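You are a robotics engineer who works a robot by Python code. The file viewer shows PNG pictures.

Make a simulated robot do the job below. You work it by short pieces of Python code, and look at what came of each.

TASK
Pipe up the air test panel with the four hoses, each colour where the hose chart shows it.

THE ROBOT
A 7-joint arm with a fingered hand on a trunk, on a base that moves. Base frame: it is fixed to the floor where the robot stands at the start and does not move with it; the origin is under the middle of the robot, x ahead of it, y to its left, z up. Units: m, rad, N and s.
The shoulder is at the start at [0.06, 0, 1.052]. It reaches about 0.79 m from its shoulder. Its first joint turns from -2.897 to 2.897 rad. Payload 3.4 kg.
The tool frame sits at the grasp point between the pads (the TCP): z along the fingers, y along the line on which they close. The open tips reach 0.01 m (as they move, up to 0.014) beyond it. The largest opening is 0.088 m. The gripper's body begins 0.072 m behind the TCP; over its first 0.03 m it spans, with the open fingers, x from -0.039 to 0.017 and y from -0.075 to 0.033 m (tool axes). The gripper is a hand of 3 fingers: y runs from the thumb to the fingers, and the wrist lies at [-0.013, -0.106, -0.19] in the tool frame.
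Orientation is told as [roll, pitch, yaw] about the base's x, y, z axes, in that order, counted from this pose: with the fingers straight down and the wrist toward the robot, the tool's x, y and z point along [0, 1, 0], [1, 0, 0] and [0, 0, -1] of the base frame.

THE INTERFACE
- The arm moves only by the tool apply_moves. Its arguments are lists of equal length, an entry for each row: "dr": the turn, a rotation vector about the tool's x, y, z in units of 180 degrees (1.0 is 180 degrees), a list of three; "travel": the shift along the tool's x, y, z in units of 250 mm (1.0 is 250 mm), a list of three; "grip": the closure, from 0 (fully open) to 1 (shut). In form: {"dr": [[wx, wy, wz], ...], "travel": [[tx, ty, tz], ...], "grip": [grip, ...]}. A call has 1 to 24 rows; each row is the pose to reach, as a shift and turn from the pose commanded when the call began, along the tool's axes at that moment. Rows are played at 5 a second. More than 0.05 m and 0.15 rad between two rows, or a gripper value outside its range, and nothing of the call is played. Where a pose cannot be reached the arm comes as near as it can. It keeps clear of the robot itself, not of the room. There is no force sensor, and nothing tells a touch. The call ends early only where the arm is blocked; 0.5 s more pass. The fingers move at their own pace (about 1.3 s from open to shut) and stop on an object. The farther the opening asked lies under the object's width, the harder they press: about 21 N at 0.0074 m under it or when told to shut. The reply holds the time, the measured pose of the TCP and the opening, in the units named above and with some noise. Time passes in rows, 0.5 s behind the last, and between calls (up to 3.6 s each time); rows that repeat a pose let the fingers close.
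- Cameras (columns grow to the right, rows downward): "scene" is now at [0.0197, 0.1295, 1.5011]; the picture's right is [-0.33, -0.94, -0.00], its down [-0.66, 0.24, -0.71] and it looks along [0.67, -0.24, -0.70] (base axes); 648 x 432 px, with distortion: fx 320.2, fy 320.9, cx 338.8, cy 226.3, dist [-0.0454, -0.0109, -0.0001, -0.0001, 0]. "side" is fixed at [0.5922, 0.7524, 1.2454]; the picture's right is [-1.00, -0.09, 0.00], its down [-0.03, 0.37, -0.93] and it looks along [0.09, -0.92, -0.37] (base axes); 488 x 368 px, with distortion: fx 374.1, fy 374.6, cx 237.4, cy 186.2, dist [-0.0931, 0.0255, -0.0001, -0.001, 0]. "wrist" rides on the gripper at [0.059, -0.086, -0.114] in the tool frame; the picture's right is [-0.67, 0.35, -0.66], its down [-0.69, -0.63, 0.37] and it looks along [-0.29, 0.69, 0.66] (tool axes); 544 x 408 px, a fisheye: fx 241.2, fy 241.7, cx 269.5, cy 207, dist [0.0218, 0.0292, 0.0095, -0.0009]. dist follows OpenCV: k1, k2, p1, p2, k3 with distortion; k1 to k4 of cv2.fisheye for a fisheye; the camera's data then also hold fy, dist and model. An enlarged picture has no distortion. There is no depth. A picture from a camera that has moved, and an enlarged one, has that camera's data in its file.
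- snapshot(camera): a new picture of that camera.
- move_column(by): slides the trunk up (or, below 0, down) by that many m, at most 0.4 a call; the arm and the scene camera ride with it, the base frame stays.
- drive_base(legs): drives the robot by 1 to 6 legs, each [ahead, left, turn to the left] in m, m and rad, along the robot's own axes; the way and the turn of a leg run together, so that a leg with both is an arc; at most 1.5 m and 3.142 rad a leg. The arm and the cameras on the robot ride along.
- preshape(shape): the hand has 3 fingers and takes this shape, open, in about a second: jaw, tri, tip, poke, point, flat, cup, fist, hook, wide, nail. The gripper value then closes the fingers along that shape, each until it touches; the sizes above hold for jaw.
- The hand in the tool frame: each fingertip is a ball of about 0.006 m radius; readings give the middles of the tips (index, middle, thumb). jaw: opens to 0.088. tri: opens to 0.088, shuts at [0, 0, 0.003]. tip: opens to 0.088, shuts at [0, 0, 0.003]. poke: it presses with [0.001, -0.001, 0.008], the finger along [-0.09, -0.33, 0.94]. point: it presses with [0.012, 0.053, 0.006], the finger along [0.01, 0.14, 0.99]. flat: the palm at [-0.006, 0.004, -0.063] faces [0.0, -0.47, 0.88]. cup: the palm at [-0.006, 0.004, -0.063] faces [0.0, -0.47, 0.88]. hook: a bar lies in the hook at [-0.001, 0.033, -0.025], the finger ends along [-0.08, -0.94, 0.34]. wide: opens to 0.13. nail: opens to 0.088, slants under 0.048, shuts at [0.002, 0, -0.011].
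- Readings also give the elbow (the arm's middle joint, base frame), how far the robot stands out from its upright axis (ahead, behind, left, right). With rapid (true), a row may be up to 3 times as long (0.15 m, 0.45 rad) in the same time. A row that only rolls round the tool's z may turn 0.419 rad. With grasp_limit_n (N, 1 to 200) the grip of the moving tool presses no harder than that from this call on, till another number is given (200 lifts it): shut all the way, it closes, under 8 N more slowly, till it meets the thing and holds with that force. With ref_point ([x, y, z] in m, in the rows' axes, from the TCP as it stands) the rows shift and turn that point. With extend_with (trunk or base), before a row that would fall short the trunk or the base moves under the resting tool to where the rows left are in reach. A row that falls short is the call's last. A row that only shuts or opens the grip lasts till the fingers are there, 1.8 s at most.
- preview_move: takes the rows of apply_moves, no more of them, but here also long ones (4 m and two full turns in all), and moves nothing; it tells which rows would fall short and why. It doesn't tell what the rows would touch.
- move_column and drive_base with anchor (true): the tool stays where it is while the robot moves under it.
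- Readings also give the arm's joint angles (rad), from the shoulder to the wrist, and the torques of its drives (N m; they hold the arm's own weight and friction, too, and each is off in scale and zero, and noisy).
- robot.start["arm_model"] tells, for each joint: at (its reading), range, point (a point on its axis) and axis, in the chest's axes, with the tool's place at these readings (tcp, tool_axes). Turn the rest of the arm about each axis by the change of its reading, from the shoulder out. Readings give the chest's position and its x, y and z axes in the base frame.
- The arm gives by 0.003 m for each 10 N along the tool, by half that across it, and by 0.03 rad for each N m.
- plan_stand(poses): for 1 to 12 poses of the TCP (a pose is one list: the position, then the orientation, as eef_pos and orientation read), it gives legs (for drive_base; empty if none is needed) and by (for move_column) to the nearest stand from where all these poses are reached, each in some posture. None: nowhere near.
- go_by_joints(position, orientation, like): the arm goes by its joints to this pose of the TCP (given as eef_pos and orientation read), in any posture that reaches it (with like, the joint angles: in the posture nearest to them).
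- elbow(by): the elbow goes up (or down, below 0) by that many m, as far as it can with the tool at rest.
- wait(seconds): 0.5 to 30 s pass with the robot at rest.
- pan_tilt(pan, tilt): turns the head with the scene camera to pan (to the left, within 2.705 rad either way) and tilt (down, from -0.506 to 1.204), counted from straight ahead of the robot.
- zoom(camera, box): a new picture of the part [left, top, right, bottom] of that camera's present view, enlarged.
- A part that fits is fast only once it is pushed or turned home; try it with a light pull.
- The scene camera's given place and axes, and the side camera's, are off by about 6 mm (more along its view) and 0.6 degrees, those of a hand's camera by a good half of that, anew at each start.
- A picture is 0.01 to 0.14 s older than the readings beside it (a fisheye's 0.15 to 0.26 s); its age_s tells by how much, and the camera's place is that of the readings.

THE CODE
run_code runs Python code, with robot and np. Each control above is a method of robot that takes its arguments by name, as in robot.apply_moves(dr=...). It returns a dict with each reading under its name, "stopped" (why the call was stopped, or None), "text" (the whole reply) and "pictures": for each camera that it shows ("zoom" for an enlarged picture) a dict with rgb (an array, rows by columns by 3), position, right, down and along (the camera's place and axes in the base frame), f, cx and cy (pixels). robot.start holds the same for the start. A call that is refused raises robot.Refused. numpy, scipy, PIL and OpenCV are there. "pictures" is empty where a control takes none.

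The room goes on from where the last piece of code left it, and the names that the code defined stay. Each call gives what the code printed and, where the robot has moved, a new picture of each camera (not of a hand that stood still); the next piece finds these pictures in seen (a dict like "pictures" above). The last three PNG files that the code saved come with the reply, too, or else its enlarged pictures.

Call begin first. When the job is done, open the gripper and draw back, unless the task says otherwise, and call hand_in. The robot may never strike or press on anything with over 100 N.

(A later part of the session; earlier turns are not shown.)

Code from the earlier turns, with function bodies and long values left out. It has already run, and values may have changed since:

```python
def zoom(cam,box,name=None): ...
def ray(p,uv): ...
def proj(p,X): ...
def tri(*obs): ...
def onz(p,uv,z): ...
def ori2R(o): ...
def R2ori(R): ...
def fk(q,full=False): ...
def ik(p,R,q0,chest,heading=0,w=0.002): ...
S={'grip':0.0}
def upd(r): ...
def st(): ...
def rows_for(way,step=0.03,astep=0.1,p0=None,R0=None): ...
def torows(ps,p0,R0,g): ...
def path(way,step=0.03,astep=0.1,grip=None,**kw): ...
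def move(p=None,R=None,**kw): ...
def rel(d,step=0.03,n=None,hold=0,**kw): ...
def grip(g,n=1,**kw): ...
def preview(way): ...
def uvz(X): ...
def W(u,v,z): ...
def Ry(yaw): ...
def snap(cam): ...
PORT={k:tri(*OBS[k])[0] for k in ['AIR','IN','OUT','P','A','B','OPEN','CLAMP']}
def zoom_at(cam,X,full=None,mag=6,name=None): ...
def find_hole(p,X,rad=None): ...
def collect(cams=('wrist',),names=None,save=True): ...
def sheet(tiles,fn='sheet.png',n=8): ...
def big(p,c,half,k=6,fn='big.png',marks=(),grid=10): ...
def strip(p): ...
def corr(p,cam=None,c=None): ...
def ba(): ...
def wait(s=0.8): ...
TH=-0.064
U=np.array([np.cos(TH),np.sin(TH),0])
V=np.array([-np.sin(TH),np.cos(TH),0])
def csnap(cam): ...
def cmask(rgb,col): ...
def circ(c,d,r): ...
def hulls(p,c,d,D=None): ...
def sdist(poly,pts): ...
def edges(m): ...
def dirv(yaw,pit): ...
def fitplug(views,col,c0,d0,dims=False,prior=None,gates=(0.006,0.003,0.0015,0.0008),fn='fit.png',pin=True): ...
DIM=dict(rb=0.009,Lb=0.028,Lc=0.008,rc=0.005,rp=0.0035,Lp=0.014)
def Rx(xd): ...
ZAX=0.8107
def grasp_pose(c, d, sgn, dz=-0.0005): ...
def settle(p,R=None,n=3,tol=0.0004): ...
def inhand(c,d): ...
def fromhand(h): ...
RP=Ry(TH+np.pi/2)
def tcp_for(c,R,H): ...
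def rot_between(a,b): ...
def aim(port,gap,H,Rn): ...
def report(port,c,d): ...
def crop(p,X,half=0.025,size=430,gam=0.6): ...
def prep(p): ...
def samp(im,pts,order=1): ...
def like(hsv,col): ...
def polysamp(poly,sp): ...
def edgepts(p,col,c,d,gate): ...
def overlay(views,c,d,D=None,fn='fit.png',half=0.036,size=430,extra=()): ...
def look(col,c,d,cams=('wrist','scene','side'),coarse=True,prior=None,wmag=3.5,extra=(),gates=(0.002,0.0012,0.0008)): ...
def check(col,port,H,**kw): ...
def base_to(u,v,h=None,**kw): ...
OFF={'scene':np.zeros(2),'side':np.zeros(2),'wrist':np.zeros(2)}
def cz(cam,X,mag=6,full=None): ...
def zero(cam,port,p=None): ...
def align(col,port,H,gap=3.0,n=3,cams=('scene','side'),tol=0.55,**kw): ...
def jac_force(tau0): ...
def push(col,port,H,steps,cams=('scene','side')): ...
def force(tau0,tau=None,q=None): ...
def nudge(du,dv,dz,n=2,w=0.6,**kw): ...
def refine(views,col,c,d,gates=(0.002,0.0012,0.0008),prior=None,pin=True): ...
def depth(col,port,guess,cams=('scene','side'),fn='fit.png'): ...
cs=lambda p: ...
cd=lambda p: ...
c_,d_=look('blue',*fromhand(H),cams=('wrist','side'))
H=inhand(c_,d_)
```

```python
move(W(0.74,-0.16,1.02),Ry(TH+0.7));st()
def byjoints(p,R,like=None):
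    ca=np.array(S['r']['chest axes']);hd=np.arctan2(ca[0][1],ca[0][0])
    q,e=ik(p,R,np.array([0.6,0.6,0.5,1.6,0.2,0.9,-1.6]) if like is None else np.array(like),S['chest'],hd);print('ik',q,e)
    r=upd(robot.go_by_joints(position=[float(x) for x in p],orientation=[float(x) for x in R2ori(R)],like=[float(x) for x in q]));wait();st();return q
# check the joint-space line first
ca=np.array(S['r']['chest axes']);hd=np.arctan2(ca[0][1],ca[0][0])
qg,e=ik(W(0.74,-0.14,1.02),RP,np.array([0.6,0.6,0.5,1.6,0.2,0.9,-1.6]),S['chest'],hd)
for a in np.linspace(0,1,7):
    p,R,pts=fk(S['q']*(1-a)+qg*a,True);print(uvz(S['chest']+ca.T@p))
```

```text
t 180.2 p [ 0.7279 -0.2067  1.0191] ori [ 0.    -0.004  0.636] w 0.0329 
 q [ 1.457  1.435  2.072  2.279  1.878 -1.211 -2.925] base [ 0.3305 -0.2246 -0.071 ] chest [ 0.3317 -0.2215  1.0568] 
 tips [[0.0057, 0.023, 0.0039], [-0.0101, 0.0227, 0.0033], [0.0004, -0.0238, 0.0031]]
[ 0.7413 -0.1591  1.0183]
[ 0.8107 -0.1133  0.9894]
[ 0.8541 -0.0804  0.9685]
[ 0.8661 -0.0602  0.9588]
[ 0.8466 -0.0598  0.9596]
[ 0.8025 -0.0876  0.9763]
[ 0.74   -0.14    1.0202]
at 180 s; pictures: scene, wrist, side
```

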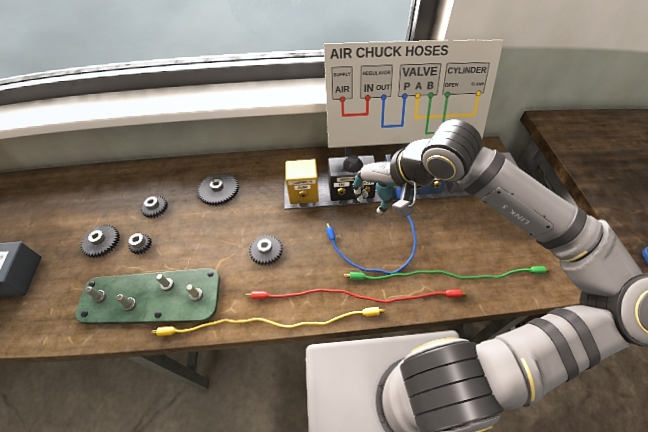

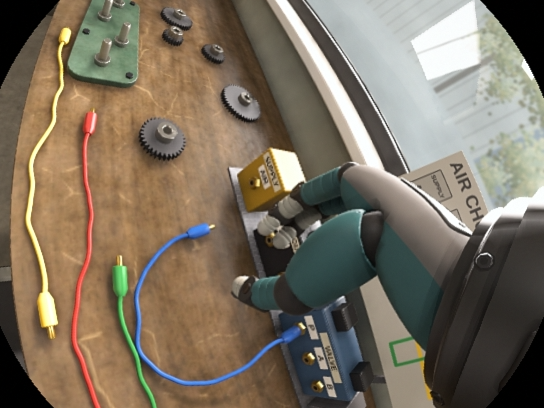

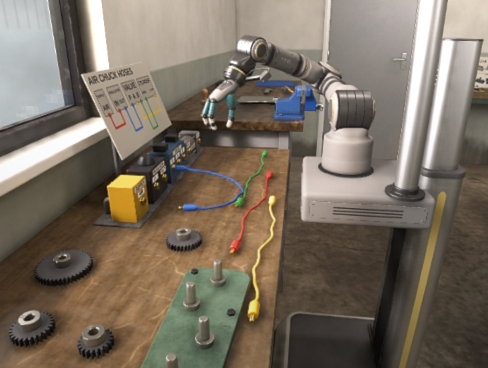

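```python
move(W(0.73,-0.15,1.07),Ry(TH+0.7))
byjoints(W(0.73,-0.12,1.06),RP)
move(W(0.78,-0.13,0.90),RP);wait();st()
scf=corr(csnap('scene'));sdf=corr(csnap('side'))
X=tri((corr(seen['scene'],'scene'),(330,231)),(corr(seen['side'],'side'),(190,207)))[0];print(uvz(X))
def findplug(col,X,d,cams=('wrist','scene','side'),flat=True):
    X=np.array(X);X[2]=ZAX;d=np.array(d,float);d/=np.linalg.norm(d)
    vs=[cz(cam,X,6 if cam!='wrist' else 3.5) for cam in cams];S['views']=vs
    pr=(lambda c,d:np.r_[(c[2]-ZAX)*1000*0.5,d[2]*15]) if flat else None
    c,d=fitplug(vs,col,X+d*0.017,d,fn=None,prior=pr,gates=(0.008,0.005,0.003,0.0015),pin=col!='yellow')
    c,d=refine(vs,col,c,d,prior=pr);overlay(vs,c,d);print('plug',uvz(c),uvz(d));return c,d
cc,dd=findplug('blue',X,U+0.25*V)
```

```text
ik [ 0.5792 -0.0082  0.5101  1.906   0.6652  1.3566 -1.8338] 3.2973866509128045e-05
t 187.0 p [ 0.7222 -0.167   1.0598] ori [0.    0.002 1.504] w 0.0332 
 q [ 0.679  0.003  0.614  1.901  0.66   1.349 -1.829] base [ 0.3305 -0.2246 -0.071 ] chest [ 0.3318 -0.221   1.0572] 
 tips [[0.0057, 0.023, 0.0039], [-0.0101, 0.0227, 0.0033], [0.0004, -0.0238, 0.0031]]
t 190.3 p [ 0.7691 -0.1798  0.9019] ori [0.    0.002 1.504] w 0.0332 
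 q [ 0.567  0.492  0.562  1.902  0.496  0.918 -1.958] base [ 0.3305 -0.2246 -0.071 ] chest [ 0.3321 -0.2212  1.0572] 
 tips [[0.0057, 0.023, 0.0039], [-0.0101, 0.0227, 0.0033], [0.0004, -0.0238, 0.0031]]
[ 0.8198 -0.0842  0.8154]
plug [ 0.8338 -0.0828  0.8115] [ 0.9822  0.188  -0.002 ]
at 190 s; pictures: scene, wrist, side, fit.png
```

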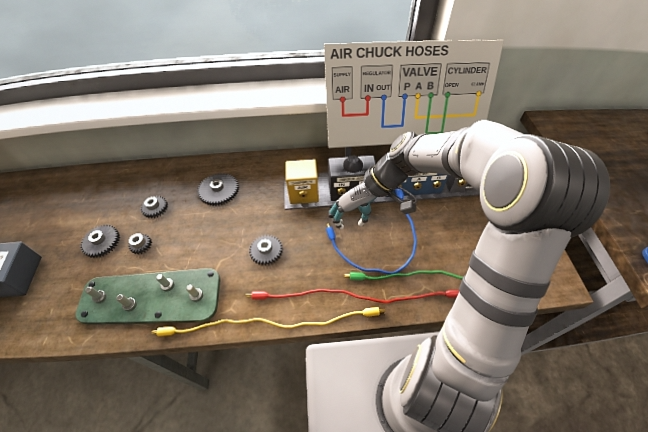

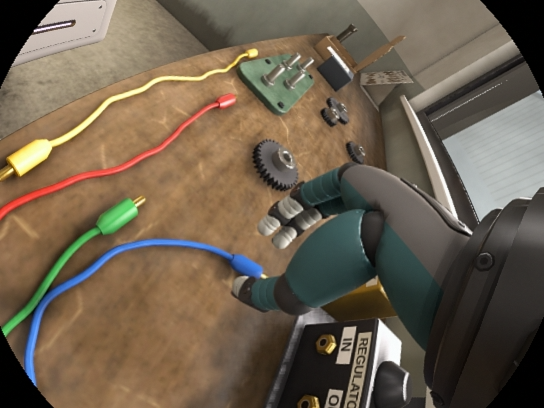

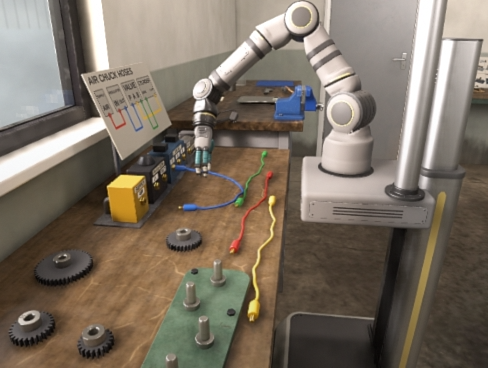

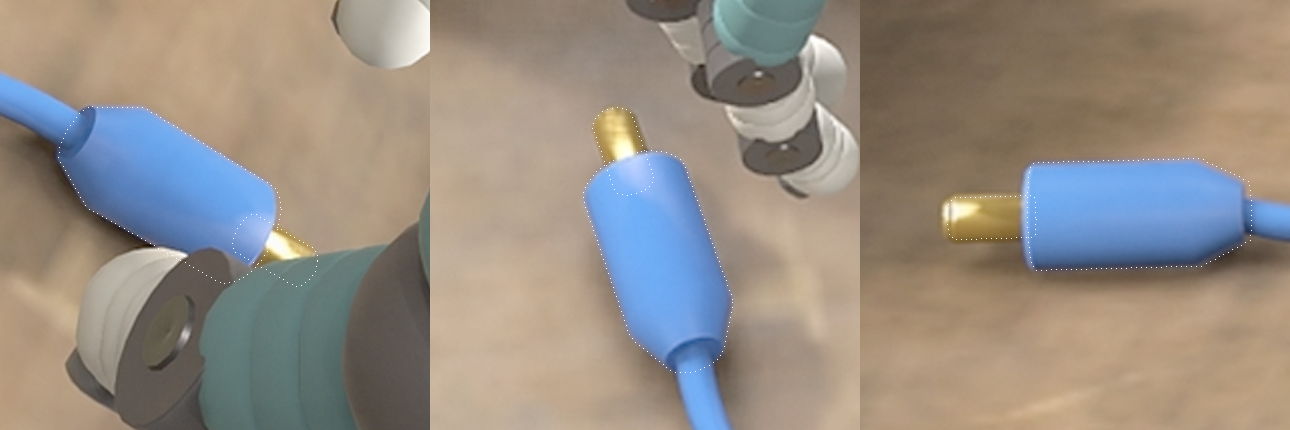

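```python
def pick(col,c,d,sgn=-1,op=0.6,dz=0.0,back=0.0,lift=0.03,full=True):
    c=np.array(c);c[2]=ZAX
    if abs(S['grip']-op)>1e-3: grip(op)
    gp,gR=grasp_pose(c,np.array([d[0],d[1],0]),sgn,dz=dz);gp=gp-back*np.array([d[0],d[1],0])
    assert move(gp+[0,0,0.025],gR,step=0.025);wait(0.5)
    assert move(gp+[0,0,0.004],gR,step=0.008);wait(0.5)
    e=np.mean([wait(0.5)['eef_pos'] for i in range(2)]+[S['p']],0)
    rel(gp-e,n=2);wait(0.5);print('at',(uvz(S['p']-gp)*1000).round(1))
    grip(1.0,grasp_limit_n=8);wait(0.5);print('w',S['w'],S['tips'].tolist())
    if full: grip(1.0,n=3,grasp_limit_n=200)
    rel([0,0,lift],step=0.008);wait();print('w',S['w'],S['tips'].tolist())
    return (np.array([sgn*((0.0185 if sgn<0 else 0.0135)+back),0,0.003-dz]),np.array([sgn*1.,0,0]))
H=pick('blue',cc,dd)
c_,d_=look('blue',*fromhand(H));H=inhand(c_,d_);print(H)
```

```text
at [ 0.1 -0.5 -0.9]
w 0.0108 [[0.0049, 0.009, 0.0046], [-0.0087, 0.0107, 0.0031], [0.0, -0.0144, 0.0023]]
w 0.0083 [[0.004, 0.0088, 0.0029], [-0.0103, 0.0102, 0.0025], [0.0, -0.0144, 0.0023]]
(array([-0.0201, -0.002 ,  0.0009]), array([-0.9981,  0.0251, -0.0561]))
at 202 s; pictures: scene, wrist, side, fit.png
```

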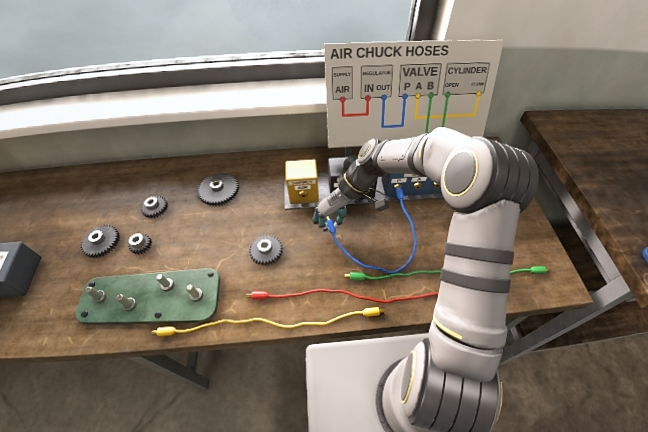

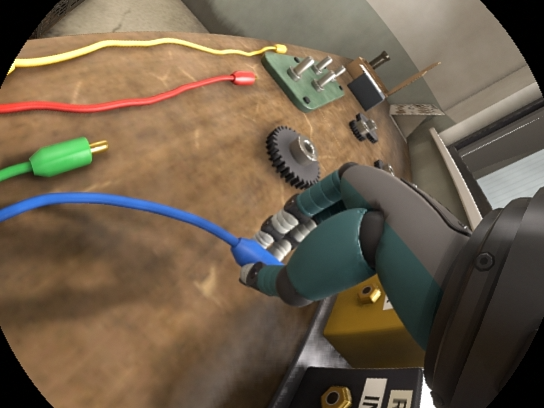

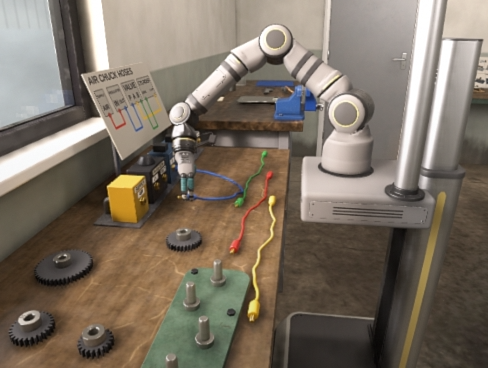

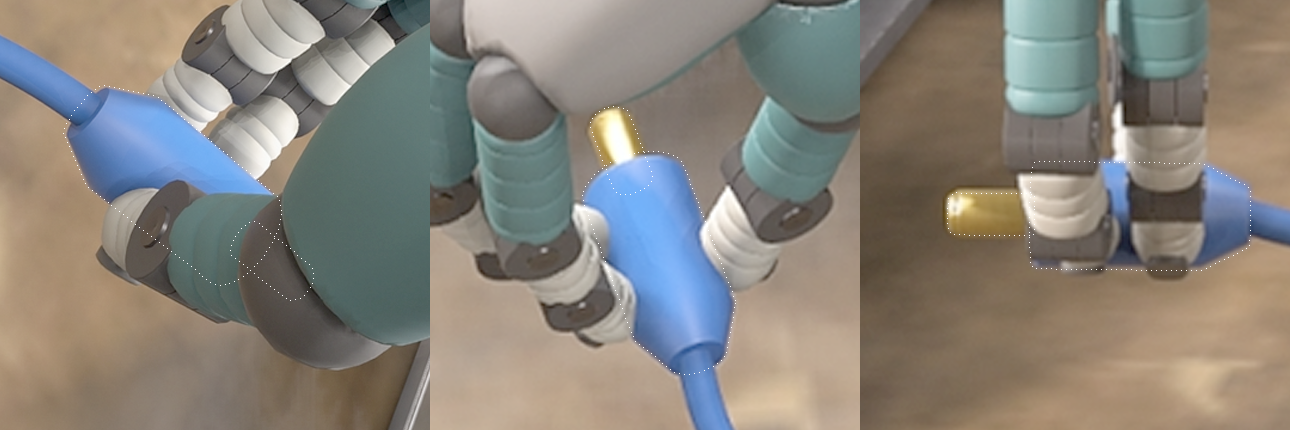

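```python
def approach(col,port,H,gap=0.010,via=None):
    p,R=aim(port,gap,H,RP);p2=p-U*0.03
    assert path((via or [])+[(p2,R)],step=0.02,astep=0.08)
    assert move(p,R,step=0.008);wait(0.6)
    move(p,R);wait(0.6);st()
    OFF['scene']=np.zeros(2);zero('scene',port)
    return check(col,port,H,cams=('scene','side'),coarse=False,gates=(0.004,0.0025,0.0015,0.0008))
H=approach('blue','OUT',H,via=[(W(0.82,-0.13,0.86),RP)])
```

```text
t 206.8 p [ 0.8599 -0.2449  0.8541] ori [0.053 0.004 1.478] w 0.0083 
 q [ 0.456  0.934  0.426  1.299  0.319  1.124 -1.861] base [ 0.3305 -0.2246 -0.071 ] chest [ 0.3319 -0.2214  1.0573] 
 tips [[0.004, 0.0088, 0.0029], [-0.0103, 0.0102, 0.0025], [0.0, -0.0144, 0.0023]]
no hole scene OUT
tip-port (u,v,z) mm [-10.06  -1.05   0.34] dir yaw,pitch deg [-1.1 -0.1] inhand [-0.0192 -0.0013  0.0004] [-0.9987  0.0089 -0.0506] w 0.0083 t 206.8
at 207 s; pictures: scene, wrist, side, fit.png
```

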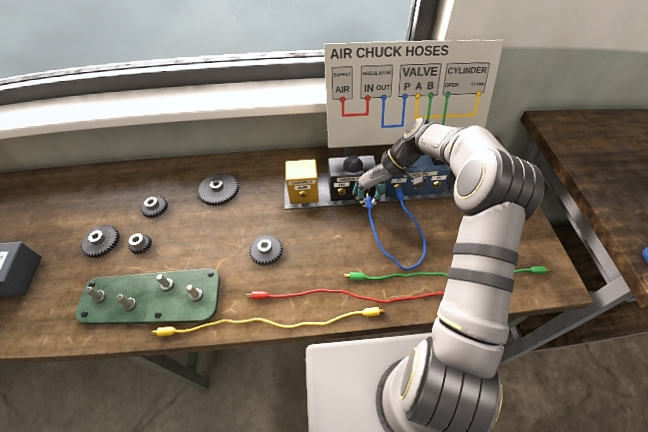

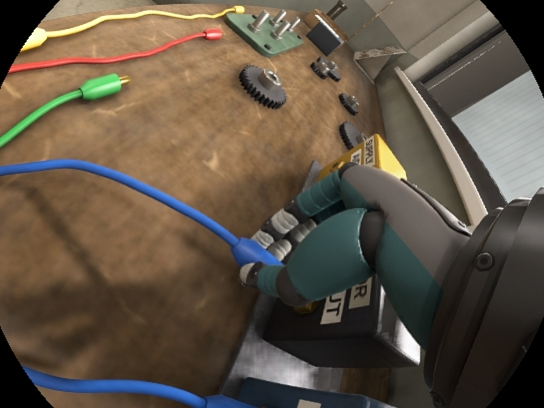

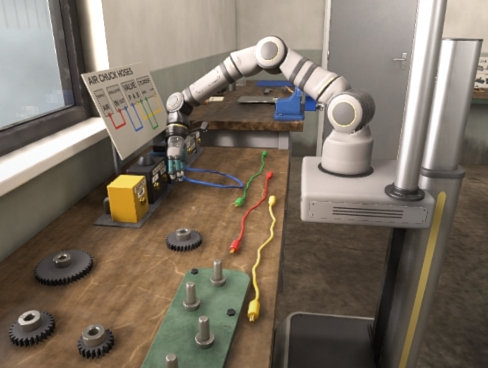

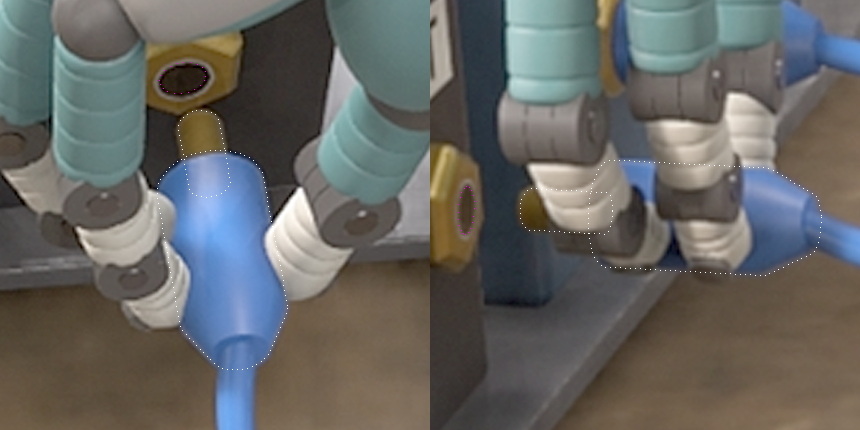

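```python
tau0=S['tau'].copy()
H,e=align('blue','OUT',H,n=4)
def insert(col,port,H,e,cams=('scene','side'),Fmax=30):
    global tau0
    tau0=np.mean([wait(0.5)['joint torques'] for i in range(2)],0)
    c,d=fromhand(H);S['cmd']=0
    def guess(): c,d=fromhand(H);return uvz(c+d*DIM['Lp']-PORT[port])[0]*1000
    s=-e[0]+5;nudge(s,-0.5*e[1],-0.5*e[2],n=6);dp=depth(col,port,guess(),cams)
    F=force(tau0)[0]
    if dp<1.5 or F[0]>13: print('NOT ENTERED');return False
    for s in (5,4,3,3,2,2,2,2):
        nudge(s,0,0,n=3);dn=depth(col,port,min(14,max(dp,min(guess(),dp+s))),cams);F=force(tau0)[0]
        if dn>13.6 and (dp>13.6 or F[0]>19): print('HOME');return True
        dp=dn
        if F[0]>Fmax: print('force limit');return False
    return False
ok=np.hypot(e[1],e[2])<0.9 and insert('blue','OUT',H,e)
```

```text
tip-port (u,v,z) mm [-10.02  -1.03   0.31] dir yaw,pitch deg [-1. -0.] inhand [-0.0193 -0.0013  0.0005] [-0.9986  0.0109 -0.0523] w 0.0083 t 206.8
moved [ 5.   2.1 -0.6] F [-0.1  0.2 -0.3] tips [[0.004, 0.0088, 0.0029], [-0.0103, 0.0102, 0.0025], [0.0, -0.0144, 0.0023]]
tip-port (u,v,z) mm [-4.87  0.6  -0.45] dir yaw,pitch deg [-1.2  0.2] inhand [-0.0195 -0.0018  0.0007] [-0.9984  0.0072 -0.0564] w 0.0082 t 208.3
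moved [ 1.5 -1.8  1.5] F [-0.2  0.3 -0.4] tips [[0.004, 0.0088, 0.0029], [-0.0103, 0.0102, 0.0025], [0.0, -0.0144, 0.0023]]
tip-port (u,v,z) mm [-2.9  -0.18  0.93] dir yaw,pitch deg [-1.4  0.7] inhand [-0.0199 -0.0007  0.0009] [-0.9979  0.0051 -0.0649] w 0.0079 t 209.7
moved [-0.3  1.3 -1.3] F [ 0.2  0.2 -0.1] tips [[0.004, 0.0088, 0.0029], [-0.0103, 0.0102, 0.0025], [0.0, -0.0144, 0.0023]]
tip-port (u,v,z) mm [-2.83  0.43  0.09] dir yaw,pitch deg [-1.4  0.8] inhand [-0.0203 -0.0013  0.0005] [-0.9978  0.0039 -0.0662] w 0.0079 t 210.8
moved [ 6.6 -0.4  0.3] F [ 4.1  0.5 -0.9] tips [[0.004, 0.0088, 0.0029], [-0.0103, 0.0102, 0.0025], [0.0008, -0.0141, 0.0023]]
OUT shoulder-port mm [-10.7   0.   -0.2] depth 3.3 dir [-1.4  1.7] n 83 inhand [-0.0198 -0.0017  0.0009]
moved [ 4.7 -0.1 -0.1] F [ 5.3 -0.3  0.1] tips [[0.004, 0.0088, 0.0029], [-0.0086, 0.01, 0.0033], [0.0008, -0.0141, 0.0023]]
OUT shoulder-port mm [-7.2  0.  -0.1] depth 6.8 dir [-2.  1.] n 75 inhand [-0.0186 -0.0016  0.0007]
moved [ 2.5  1.  -0.2] F [14.2  0.3 -2.2] tips [[0.004, 0.0088, 0.0029], [-0.0086, 0.01, 0.0033], [0.0016, -0.0138, 0.0017]]
OUT shoulder-port mm [-5.5  0.2 -0.1] depth 8.5 dir [-2.7  1. ] n 78 inhand [-0.0178 -0.0025  0.0005]
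moved [ 1.  -0.3  0.2] F [20.1  1.1 -4.5] tips [[0.004, 0.0088, 0.0029], [-0.0106, 0.01, 0.0034], [0.0014, -0.015, 0.0015]]
OUT shoulder-port mm [-5.3  0.2 -0.1] depth 8.7 dir [-3.2  1.4] n 79 inhand [-0.017  -0.0022  0.0007]
moved [1.9 0.3 0.1] F [23.2  0.8 -4.3] tips [[0.0051, 0.0084, 0.0041], [-0.0076, 0.0091, 0.0021], [0.0026, -0.0138, 0.0029]]
OUT shoulder-port mm [-4.1  0.3 -0.1] depth 9.9 dir [-3.3  0.6] n 80 inhand [-0.0162 -0.0025  0.0008]
moved [ 2.6 -0.8  0.2] F [27.4  0.7 -4.7] tips [[0.0051, 0.0084, 0.0041], [-0.0076, 0.0091, 0.0021], [0.0038, -0.0149, 0.0035]]
OUT shoulder-port mm [-3.9  0.2 -0.2] depth 10.1 dir [-3.7  0.6] n 83 inhand [-0.0139 -0.0018  0.0012]
moved [-0.3  0.3  0.3] F [29.7 -1.2 -5.7] tips [[0.0051, 0.0084, 0.0041], [-0.0076, 0.0091, 0.0021], [0.004, -0.0137, 0.0039]]
OUT shoulder-port mm [-4.1  0.3 -0.2] depth 9.9 dir [-3.9  0.5] n 73 inhand [-0.0141 -0.002   0.0015]
moved [ 2.8 -0.8 -0.5] F [31.5 -1.4 -4.8] tips [[0.0051, 0.0084, 0.0041], [-0.0076, 0.0091, 0.0021], [0.0067, -0.0138, 0.003]]
OUT shoulder-port mm [-4.   0.2 -0.1] depth 10.0 dir [-4.2  0.3] n 82 inhand [-0.0114 -0.0013  0.0011]
force limit
at 224 s; pictures: scene, wrist, side, fit.png
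```

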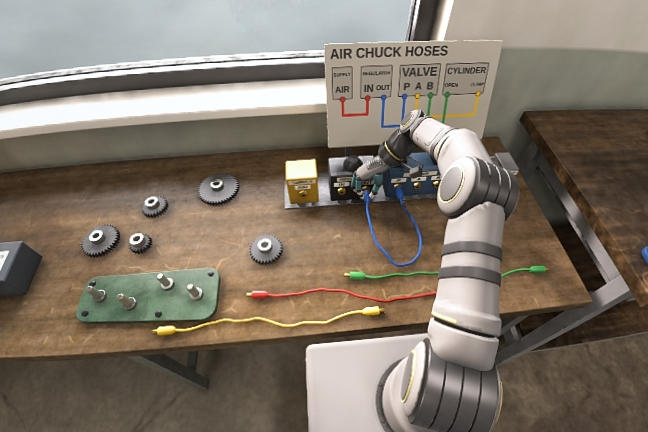

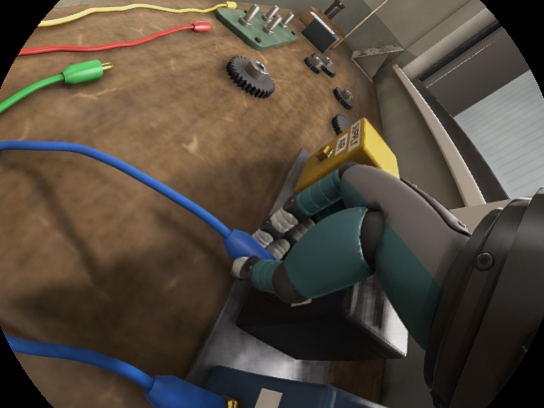

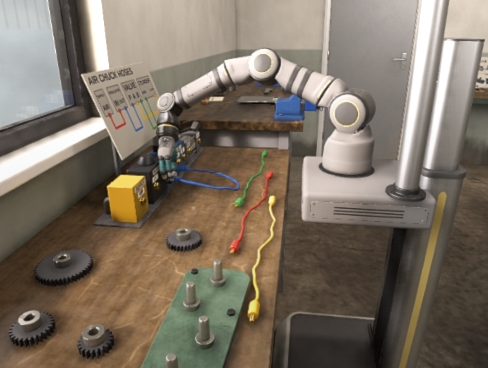

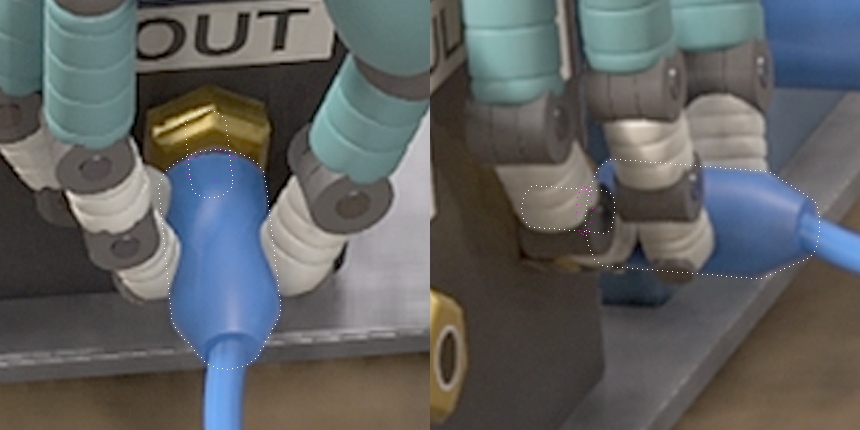

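```python
for s in (-6,-4,-3,-2,-2):
    nudge(s,0,0,n=3)
    if force(tau0)[0][0]<2.5: break
dp=depth('blue','OUT',10);st()
grip(0.64);wait(0.6);print(S['w'])
nudge(-7,0,0,n=3)
dp=depth('blue','OUT',dp,cams=('wrist','scene','side'));st()
```

```text
moved [-2.7  0.8  0.4] F [15.9 -0.6 -3. ] tips [[0.0051, 0.0084, 0.0041], [-0.0099, 0.009, 0.0035], [0.0047, -0.0135, 0.0032]]
moved [-0.7 -0.1 -0.5] F [ 5.7 -0.6 -1.2] tips [[0.004, 0.0083, 0.0041], [-0.0088, 0.0106, 0.0021], [0.0039, -0.0146, 0.0025]]
moved [-0.5 -0.1  0.4] F [-2.6 -1.5 -0.3] tips [[0.004, 0.0083, 0.0041], [-0.0088, 0.0106, 0.0021], [0.0039, -0.0146, 0.0025]]
OUT shoulder-port mm [-4.   0.1 -0.2] depth 10.0 dir [-2.8  0.7] n 77 inhand [-0.0152 -0.0018  0.0014]
t 228.6 p [ 0.8841 -0.2452  0.8543] ori [0.056 0.006 1.478] w 0.0077 
 q [ 0.407  1.026  0.414  1.126  0.298  1.19  -1.824] base [ 0.3306 -0.2246 -0.071 ] chest [ 0.3323 -0.2224  1.0582] 
 tips [[0.004, 0.0083, 0.0041], [-0.0088, 0.0106, 0.0021], [0.0039, -0.0146, 0.0025]]
0.0327
moved [-6.4 -1.2 -0.4] F [-0.   0.2 -0.3] tips [[0.0047, 0.023, 0.0031], [-0.0087, 0.022, 0.0028], [0.0001, -0.0226, 0.0021]]
OUT shoulder-port mm [-3.5  0.2  0.2] depth 10.5 dir [-1.9  1.5] n 142 inhand [-0.0241  0.0003 -0.0005]
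t 232.2 p [ 0.8755 -0.2464  0.8533] ori [0.055 0.005 1.478] w 0.0327 
 q [ 0.422  0.995  0.417  1.185  0.304  1.166 -1.834] base [ 0.3305 -0.2246 -0.071 ] chest [ 0.3321 -0.2225  1.0582] 
 tips [[0.0047, 0.023, 0.0031], [-0.0087, 0.022, 0.0028], [0.0001, -0.0226, 0.0021]]
at 232 s; pictures: scene, wrist, side, fit.png
```

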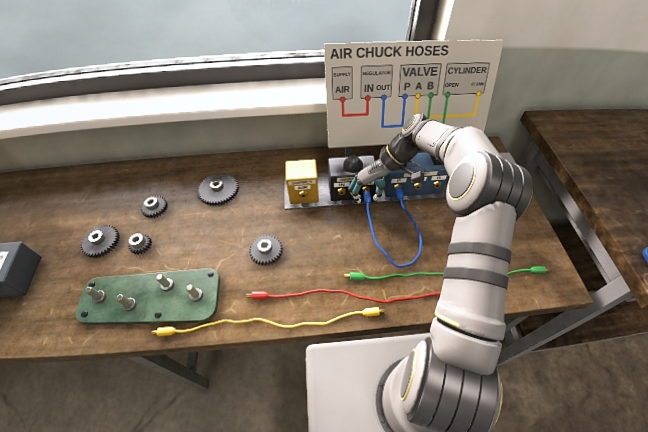

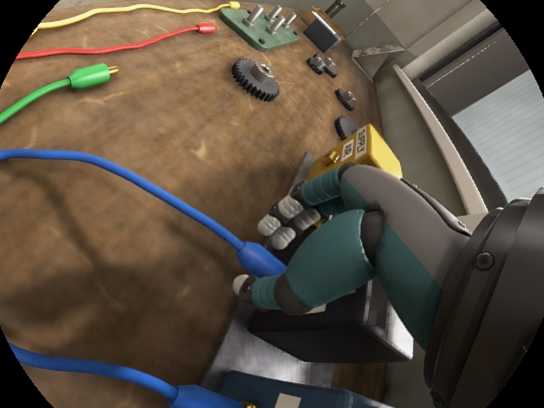

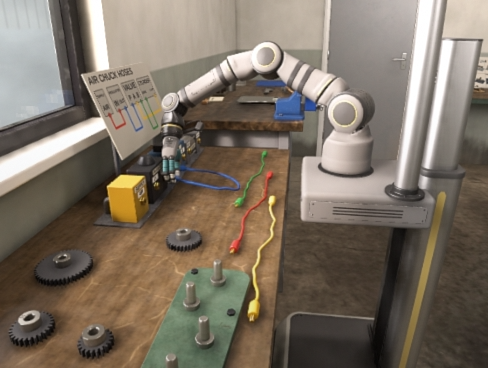

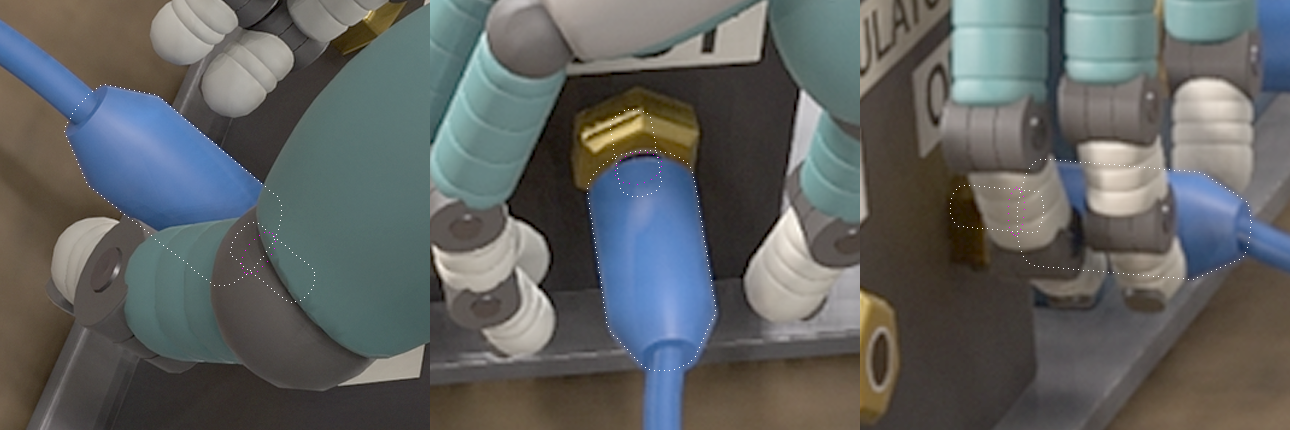

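```python
def goto_fine(p,R):
    move(p,R,step=0.004);e=np.mean([wait(0.5)['eef_pos'] for i in range(3)],0)
    if np.linalg.norm(p-e)>0.0006: rel(p-e,n=2);wait(0.5)
def regrip(port,dp,yawb=0.035,Hc=np.array([-0.0205,-0.001,0.003])):
    R=ori2R([0.02,0,TH+np.pi/2+yawb]);c=PORT[port]+U*(dp/1000-0.014)
    goto_fine(c-R@Hc,R)
    grip(1.0,grasp_limit_n=8);wait(0.5);grip(1.0,n=3,grasp_limit_n=200);wait(0.5)
tau0=S['tau'].copy()
regrip('OUT',10.2);st();dp=depth('blue','OUT',10)
for s in (4,2,2):
    nudge(s,0,0,n=3);dp=depth('blue','OUT',dp+1)
    if dp>13.6: break
```

```text
t 239.5 p [ 0.8788 -0.2468  0.8562] ori [ 0.023 -0.001  1.539] w 0.0124 
 q [ 0.422  1.012  0.429  1.15   0.286  1.197 -1.888] base [ 0.3305 -0.2246 -0.071 ] chest [ 0.3319 -0.2225  1.0582] 
 tips [[0.0047, 0.0106, 0.003], [-0.0095, 0.0112, 0.0035], [-0.0006, -0.0133, 0.0013]]
OUT shoulder-port mm [-4.1 -0.2 -0.4] depth 9.9 dir [-1.   1.9] n 82 inhand [-0.0202 -0.0012  0.0038]
moved [ 1.9 -0.8  0.6] F [ 8.5 -0.  -2.4] tips [[0.0053, 0.0107, 0.0022], [-0.0085, 0.01, 0.004], [0.0015, -0.0129, 0.002]]
OUT shoulder-port mm [-4.3 -0.1 -0.2] depth 9.7 dir [-1.3  2.1] n 88 inhand [-0.0182 -0.0003  0.0042]
moved [ 2.1  0.  -0.7] F [11.9 -0.4 -4.3] tips [[0.0053, 0.0107, 0.0022], [-0.0085, 0.0111, 0.0028], [0.0015, -0.0129, 0.002]]
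OUT shoulder-port mm [-4.2 -0.  -0.1] depth 9.8 dir [-1.3  2.2] n 93 inhand [-0.0162 -0.0002  0.0035]
moved [0.9 0.6 0.7] F [13.8 -0.6 -4.7] tips [[0.0053, 0.0107, 0.0029], [-0.0083, 0.011, 0.0042], [0.0015, -0.0129, 0.002]]
OUT shoulder-port mm [-4.1 -0.  -0.1] depth 9.9 dir [-1.1  2.4] n 93 inhand [-0.0154 -0.0008  0.0042]
at 245 s; pictures: scene, wrist, side, fit.png
```

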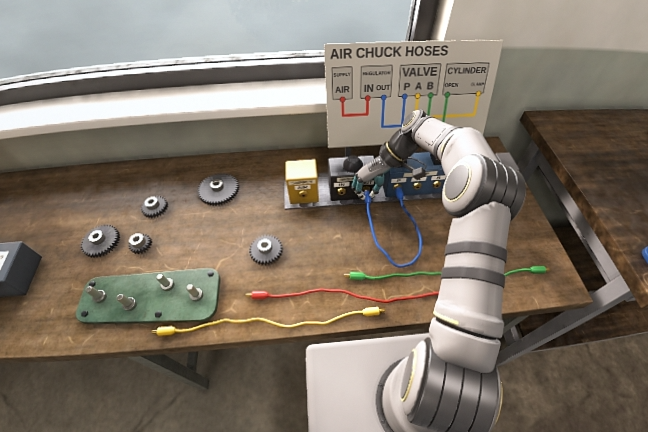

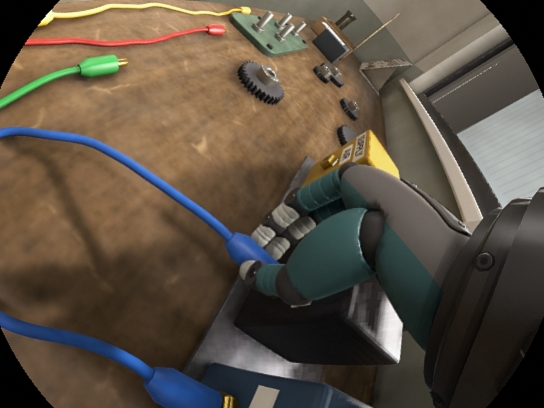

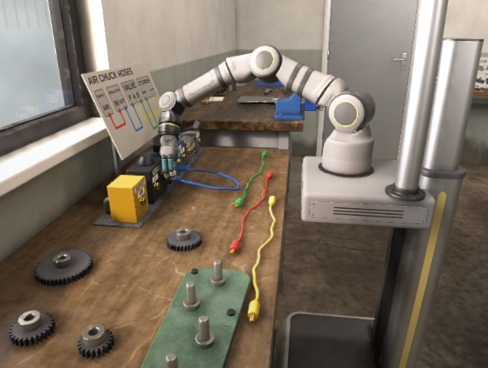

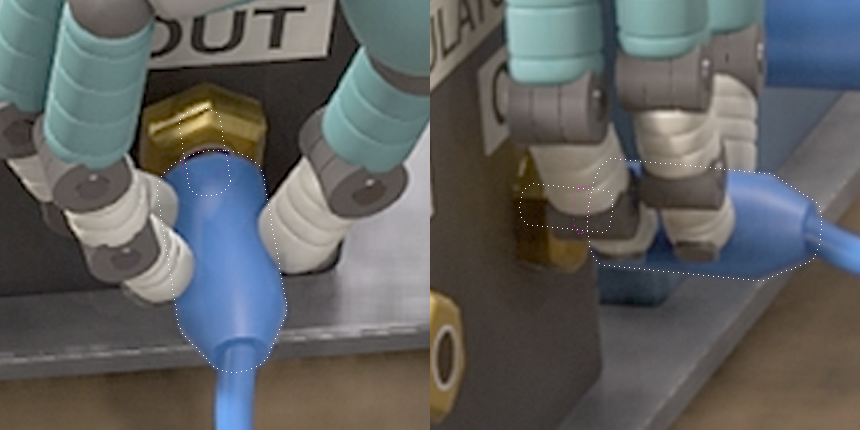

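```python
def relieve(steps=(-4,-2,-2,-2,-2,-2),Ft=2.5):
    for s in steps:
        if force(tau0)[0][0]<Ft: break
        nudge(s,0,0,n=2)
_depth=depth
def depth(col,port,guess,cams=('scene','side'),fn='fit.png'):
    P_=PORT[port];vs=[cz(cam,P_-U*0.015,6 if cam!='wrist' else 3.5) for cam in cams];S['views']=vs
    pr=lambda c,d:np.r_[uvz(c-P_)[1:]*1000*0.7,uvz(d)[1:]*10]
    res=[]
    for g in (guess-2.5,guess,guess+2):
        c,d=refine(vs,col,P_+U*(g/1000-DIM['Lp']),U,gates=(0.002,0.0012,0.0008),prior=pr,pin=False)
        n=sum((np.abs(sdist(hulls(p,c,d)[0],kb))/s<0.0003).sum() for p,(kb,kg,s) in zip(vs,S['sel']) if len(kb));res.append((n,c,d))
    n,c,d=max(res,key=lambda r:r[0]);overlay(vs,c,d,fn=fn,extra=[circ(P_,U,0.004)])
    du=uvz(d);e=uvz(c-P_)*1000;S['tilt']=np.degrees([np.arctan2(du[1],du[0]),np.arcsin(du[2])]);S['ih']=inhand(c,d)[0]
    print('  ',port,'shoulder-port mm',e.round(1),'depth',round(e[0]+14,1),'dir',S['tilt'].round(1),'n',n,'inhand',S['ih'],'w',S['w'])
    return e[0]+14
def regrip(port,dp,yawb=0.035,Hc=np.array([-0.0205,-0.001,0.003]),pit=0.02):
    R=ori2R([pit,0,TH+np.pi/2+yawb]);c=PORT[port]+U*(dp/1000-0.014)
    goto_fine(c-R@Hc,R)
    grip(1.0,grasp_limit_n=200);wait(1.0)
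relieve();grip(0.64);wait(0.5)
regrip('OUT',10.0,Hc=np.array([-0.0215,-0.0005,0.003]),pit=0.04);st();dp=depth('blue','OUT',10)
for s in (2,3,2):
    t=S['tilt'];nudge(s,np.clip(0.5*t[0],-1,1),np.clip(0.5*(t[1]+0.5),-1.2,1.2),n=3);dp=depth('blue','OUT',dp+1)
    if dp>13.6: break
```

```text
moved [-0.9  0.9 -1.5] F [ 6.9  0.1 -4.3] tips [[0.0053, 0.0107, 0.0029], [-0.0083, 0.011, 0.0042], [0.0, -0.0125, 0.0021]]
moved [-1.1 -0.9 -0.4] F [ 2.2  0.4 -3. ] tips [[0.0066, 0.0115, 0.0026], [-0.0097, 0.0108, 0.0033], [0.0, -0.0125, 0.0021]]
t 255.4 p [ 0.8766 -0.247   0.8581] ori [ 0.038 -0.002  1.538] w 0.0098 
 q [ 0.422  1.014  0.428  1.14   0.286  1.216 -1.878] base [ 0.3306 -0.2247 -0.071 ] chest [ 0.3316 -0.2214  1.0575] 
 tips [[0.0044, 0.0078, 0.0041], [-0.0093, 0.0089, 0.0029], [0.0, -0.0111, 0.0021]]
   OUT shoulder-port mm [-4.3 -0.3 -0.2] depth 9.7 dir [1. 3.] n 86 inhand [-0.0223 -0.0011  0.0051] w 0.0098
moved [ 2.2 -0.4  0.7] F [ 3.6 -0.4 -4. ] tips [[0.0044, 0.0078, 0.0041], [-0.0093, 0.0089, 0.0029], [0.0011, -0.0115, 0.0019]]
   OUT shoulder-port mm [-4.4 -0.4 -0.3] depth 9.6 dir [0.9 2.8] n 84 inhand [-0.02   -0.0007  0.006 ] w 0.0095
moved [2.1 0.2 1.2] F [ 6.2  0.2 -2.7] tips [[0.0057, 0.0076, 0.0028], [-0.0096, 0.0099, 0.003], [0.0011, -0.0105, 0.0024]]
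   OUT shoulder-port mm [-4.3 -0.3 -0.2] depth 9.7 dir [0.5 2.6] n 91 inhand [-0.0181 -0.0008  0.0072] w 0.0092
moved [1.4 1.4 1.1] F [ 6.3 -0.3 -2.9] tips [[0.0052, 0.006, 0.004], [-0.0091, 0.0079, 0.0027], [-0.001, -0.0105, 0.002]]
   OUT shoulder-port mm [-4.2 -0.1 -0.2] depth 9.8 dir [1.1 2.4] n 96 inhand [-0.0168 -0.002   0.0084] w 0.0068
at 260 s; pictures: scene, wrist, side, fit.png
```

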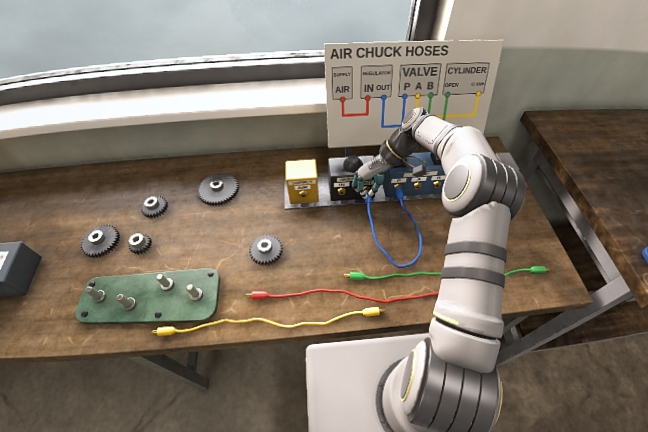

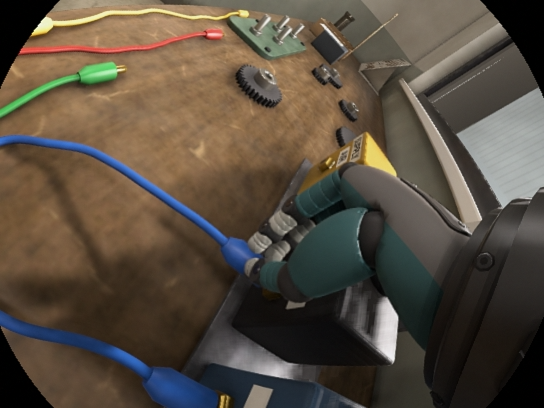

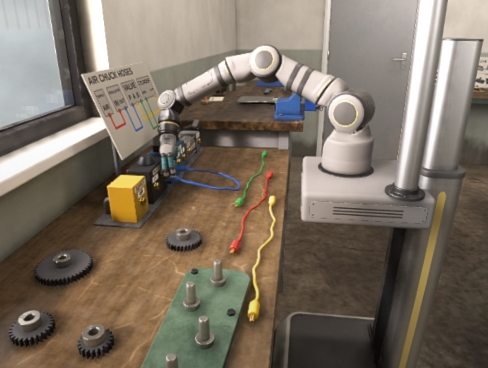

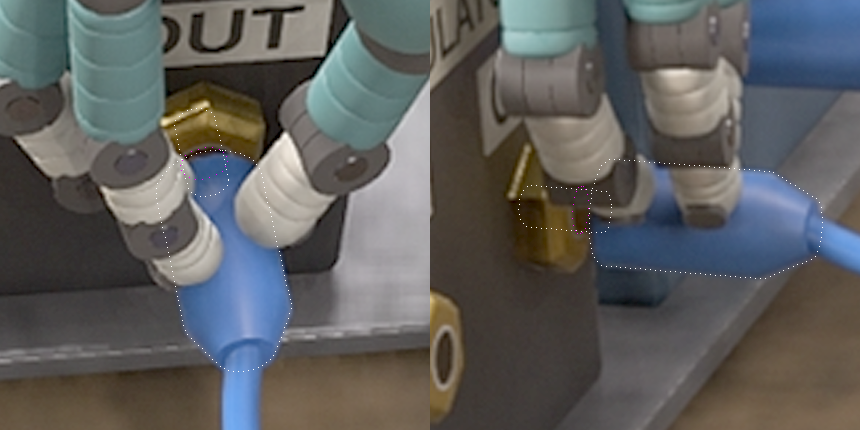

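```python
relieve((-2,-2));grip(0.64);wait(0.5)
R=ori2R([0.03,0,TH+np.pi/2+0.035]);c=PORT['OUT']+U*(0.0098-0.014)
goto_fine(c-R@np.array([-0.021,-0.001,0.0005]),R);tau0=np.mean([wait(0.5)['joint torques'] for i in range(2)],0)
dp=depth('blue','OUT',10)
grip(1.0,grasp_limit_n=200);wait(1.0);print(force(tau0)[0],S['tips'].tolist());dp=depth('blue','OUT',10)
for s in (3,2,2):
    t=S['tilt'];nudge(s,np.clip(0.4*t[0],-1,1),np.clip(0.3*(t[1]+0.5),-0.6,0.6),n=3);dp=depth('blue','OUT',dp+1)
    if dp>13.6: break
```

```text
moved [-0.7  0.2  0.5] F [ 2.  -0.8 -3.2] tips [[0.0052, 0.006, 0.004], [-0.009, 0.0085, 0.0033], [-0.001, -0.0105, 0.002]]
   OUT shoulder-port mm [-4.5 -0.2 -0.2] depth 9.5 dir [0.3 2.1] n 103 inhand [-0.0203  0.0005  0.0024] w 0.0303
[-3.   0.3  0. ] [[0.0078, 0.0099, 0.0032], [-0.0091, 0.0098, 0.0031], [-0.0002, -0.0136, 0.0021]]
   OUT shoulder-port mm [-4.7 -0.5 -0. ] depth 9.3 dir [0.8 1.5] n 74 inhand [-0.0199 -0.0005  0.0004] w 0.0106
moved [1.  1.3 0.4] F [ 3.4  0.9 -0.1] tips [[0.0078, 0.0099, 0.0032], [-0.0091, 0.0098, 0.0031], [0.0009, -0.0131, 0.002]]
   OUT shoulder-port mm [-4.6 -0.5 -0. ] depth 9.4 dir [0.7 0.5] n 73 inhand [-0.0191 -0.0018  0.0007] w 0.0105
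moved [1.6 1.2 1.5] F [ 8.4  0.5 -0.8] tips [[0.0078, 0.0099, 0.0032], [-0.0091, 0.0098, 0.0031], [0.0018, -0.0136, 0.0018]]
   OUT shoulder-port mm [-4.7 -0.4  0.2] depth 9.3 dir [-0.1 -0.3] n 75 inhand [-0.0173 -0.0029  0.002 ] w 0.0105
moved [-0.8 -0.6 -0.4] F [15.  -1.2 -2.6] tips [[0.0061, 0.0099, 0.0027], [-0.0091, 0.0098, 0.0031], [0.0018, -0.0136, 0.0018]]
   OUT shoulder-port mm [-4.3  0.2  0.1] depth 9.7 dir [-2.  -0.7] n 69 inhand [-0.0185 -0.0018  0.0017] w 0.0109
at 275 s; pictures: scene, wrist, side, fit.png
```

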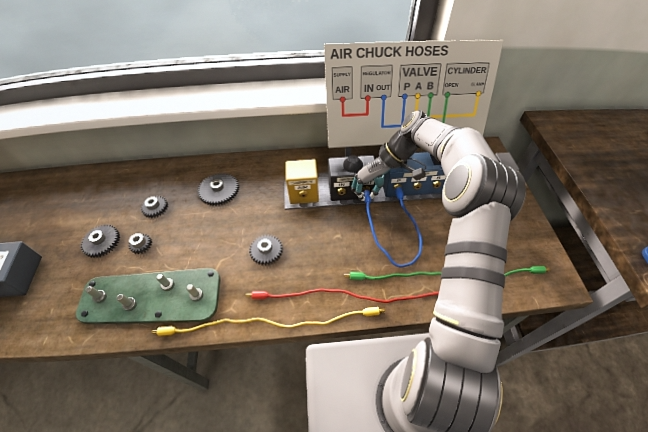

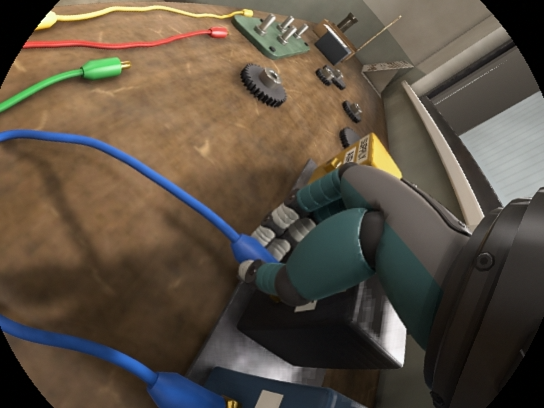

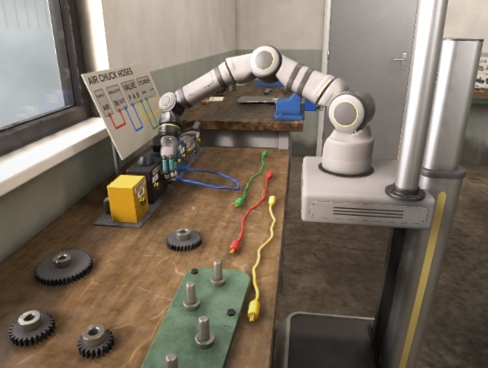

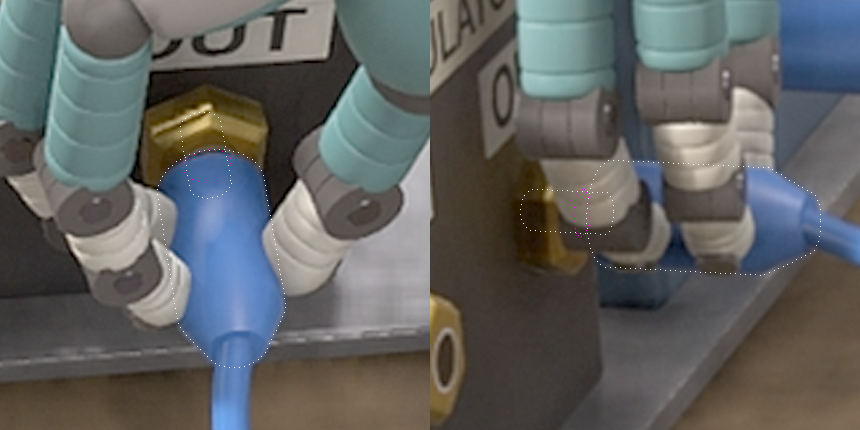

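```python
for s in (1.5,1.5,1.5,1.5,1.5):
    t=S['tilt'];nudge(s,np.clip(0.45*t[0],-1,1),np.clip(0.3*(t[1]+0.5),-0.6,0.6),n=3);dp=depth('blue','OUT',dp+1)
    if dp>13.6 or force(tau0)[0][0]>27: break
```

```text
moved [ 0.3 -1.8  0.3] F [18.9 -0.9 -3.2] tips [[0.0047, 0.0096, 0.0039], [-0.0091, 0.0098, 0.0031], [0.0013, -0.0129, 0.0024]]
   OUT shoulder-port mm [-4.3 -0.2  0.3] depth 9.7 dir [-0.7 -0.4] n 72 inhand [-0.0182 -0.0003  0.0018] w 0.0103
moved [1.7 1.5 1.2] F [14.2  0.6 -1. ] tips [[0.0051, 0.0096, 0.0026], [-0.0078, 0.0095, 0.0031], [-0.0001, -0.0131, 0.0024]]
   OUT shoulder-port mm [-0.7 -0.2  0.2] depth 13.3 dir [-0.1 -1.5] n 77 inhand [-0.0201 -0.002   0.003 ] w 0.0111
moved [ 2.  -1.  -0.9] F [17.7  0.9 -3.4] tips [[0.0051, 0.0096, 0.0026], [-0.0087, 0.0104, 0.0026], [-0.0001, -0.0131, 0.0024]]
   OUT shoulder-port mm [-0.1 -0.2  0.1] depth 13.9 dir [ 0.3 -0.7] n 70 inhand [-0.0187 -0.001   0.0023] w 0.011
at 280 s; pictures: scene, wrist, side, fit.png
```

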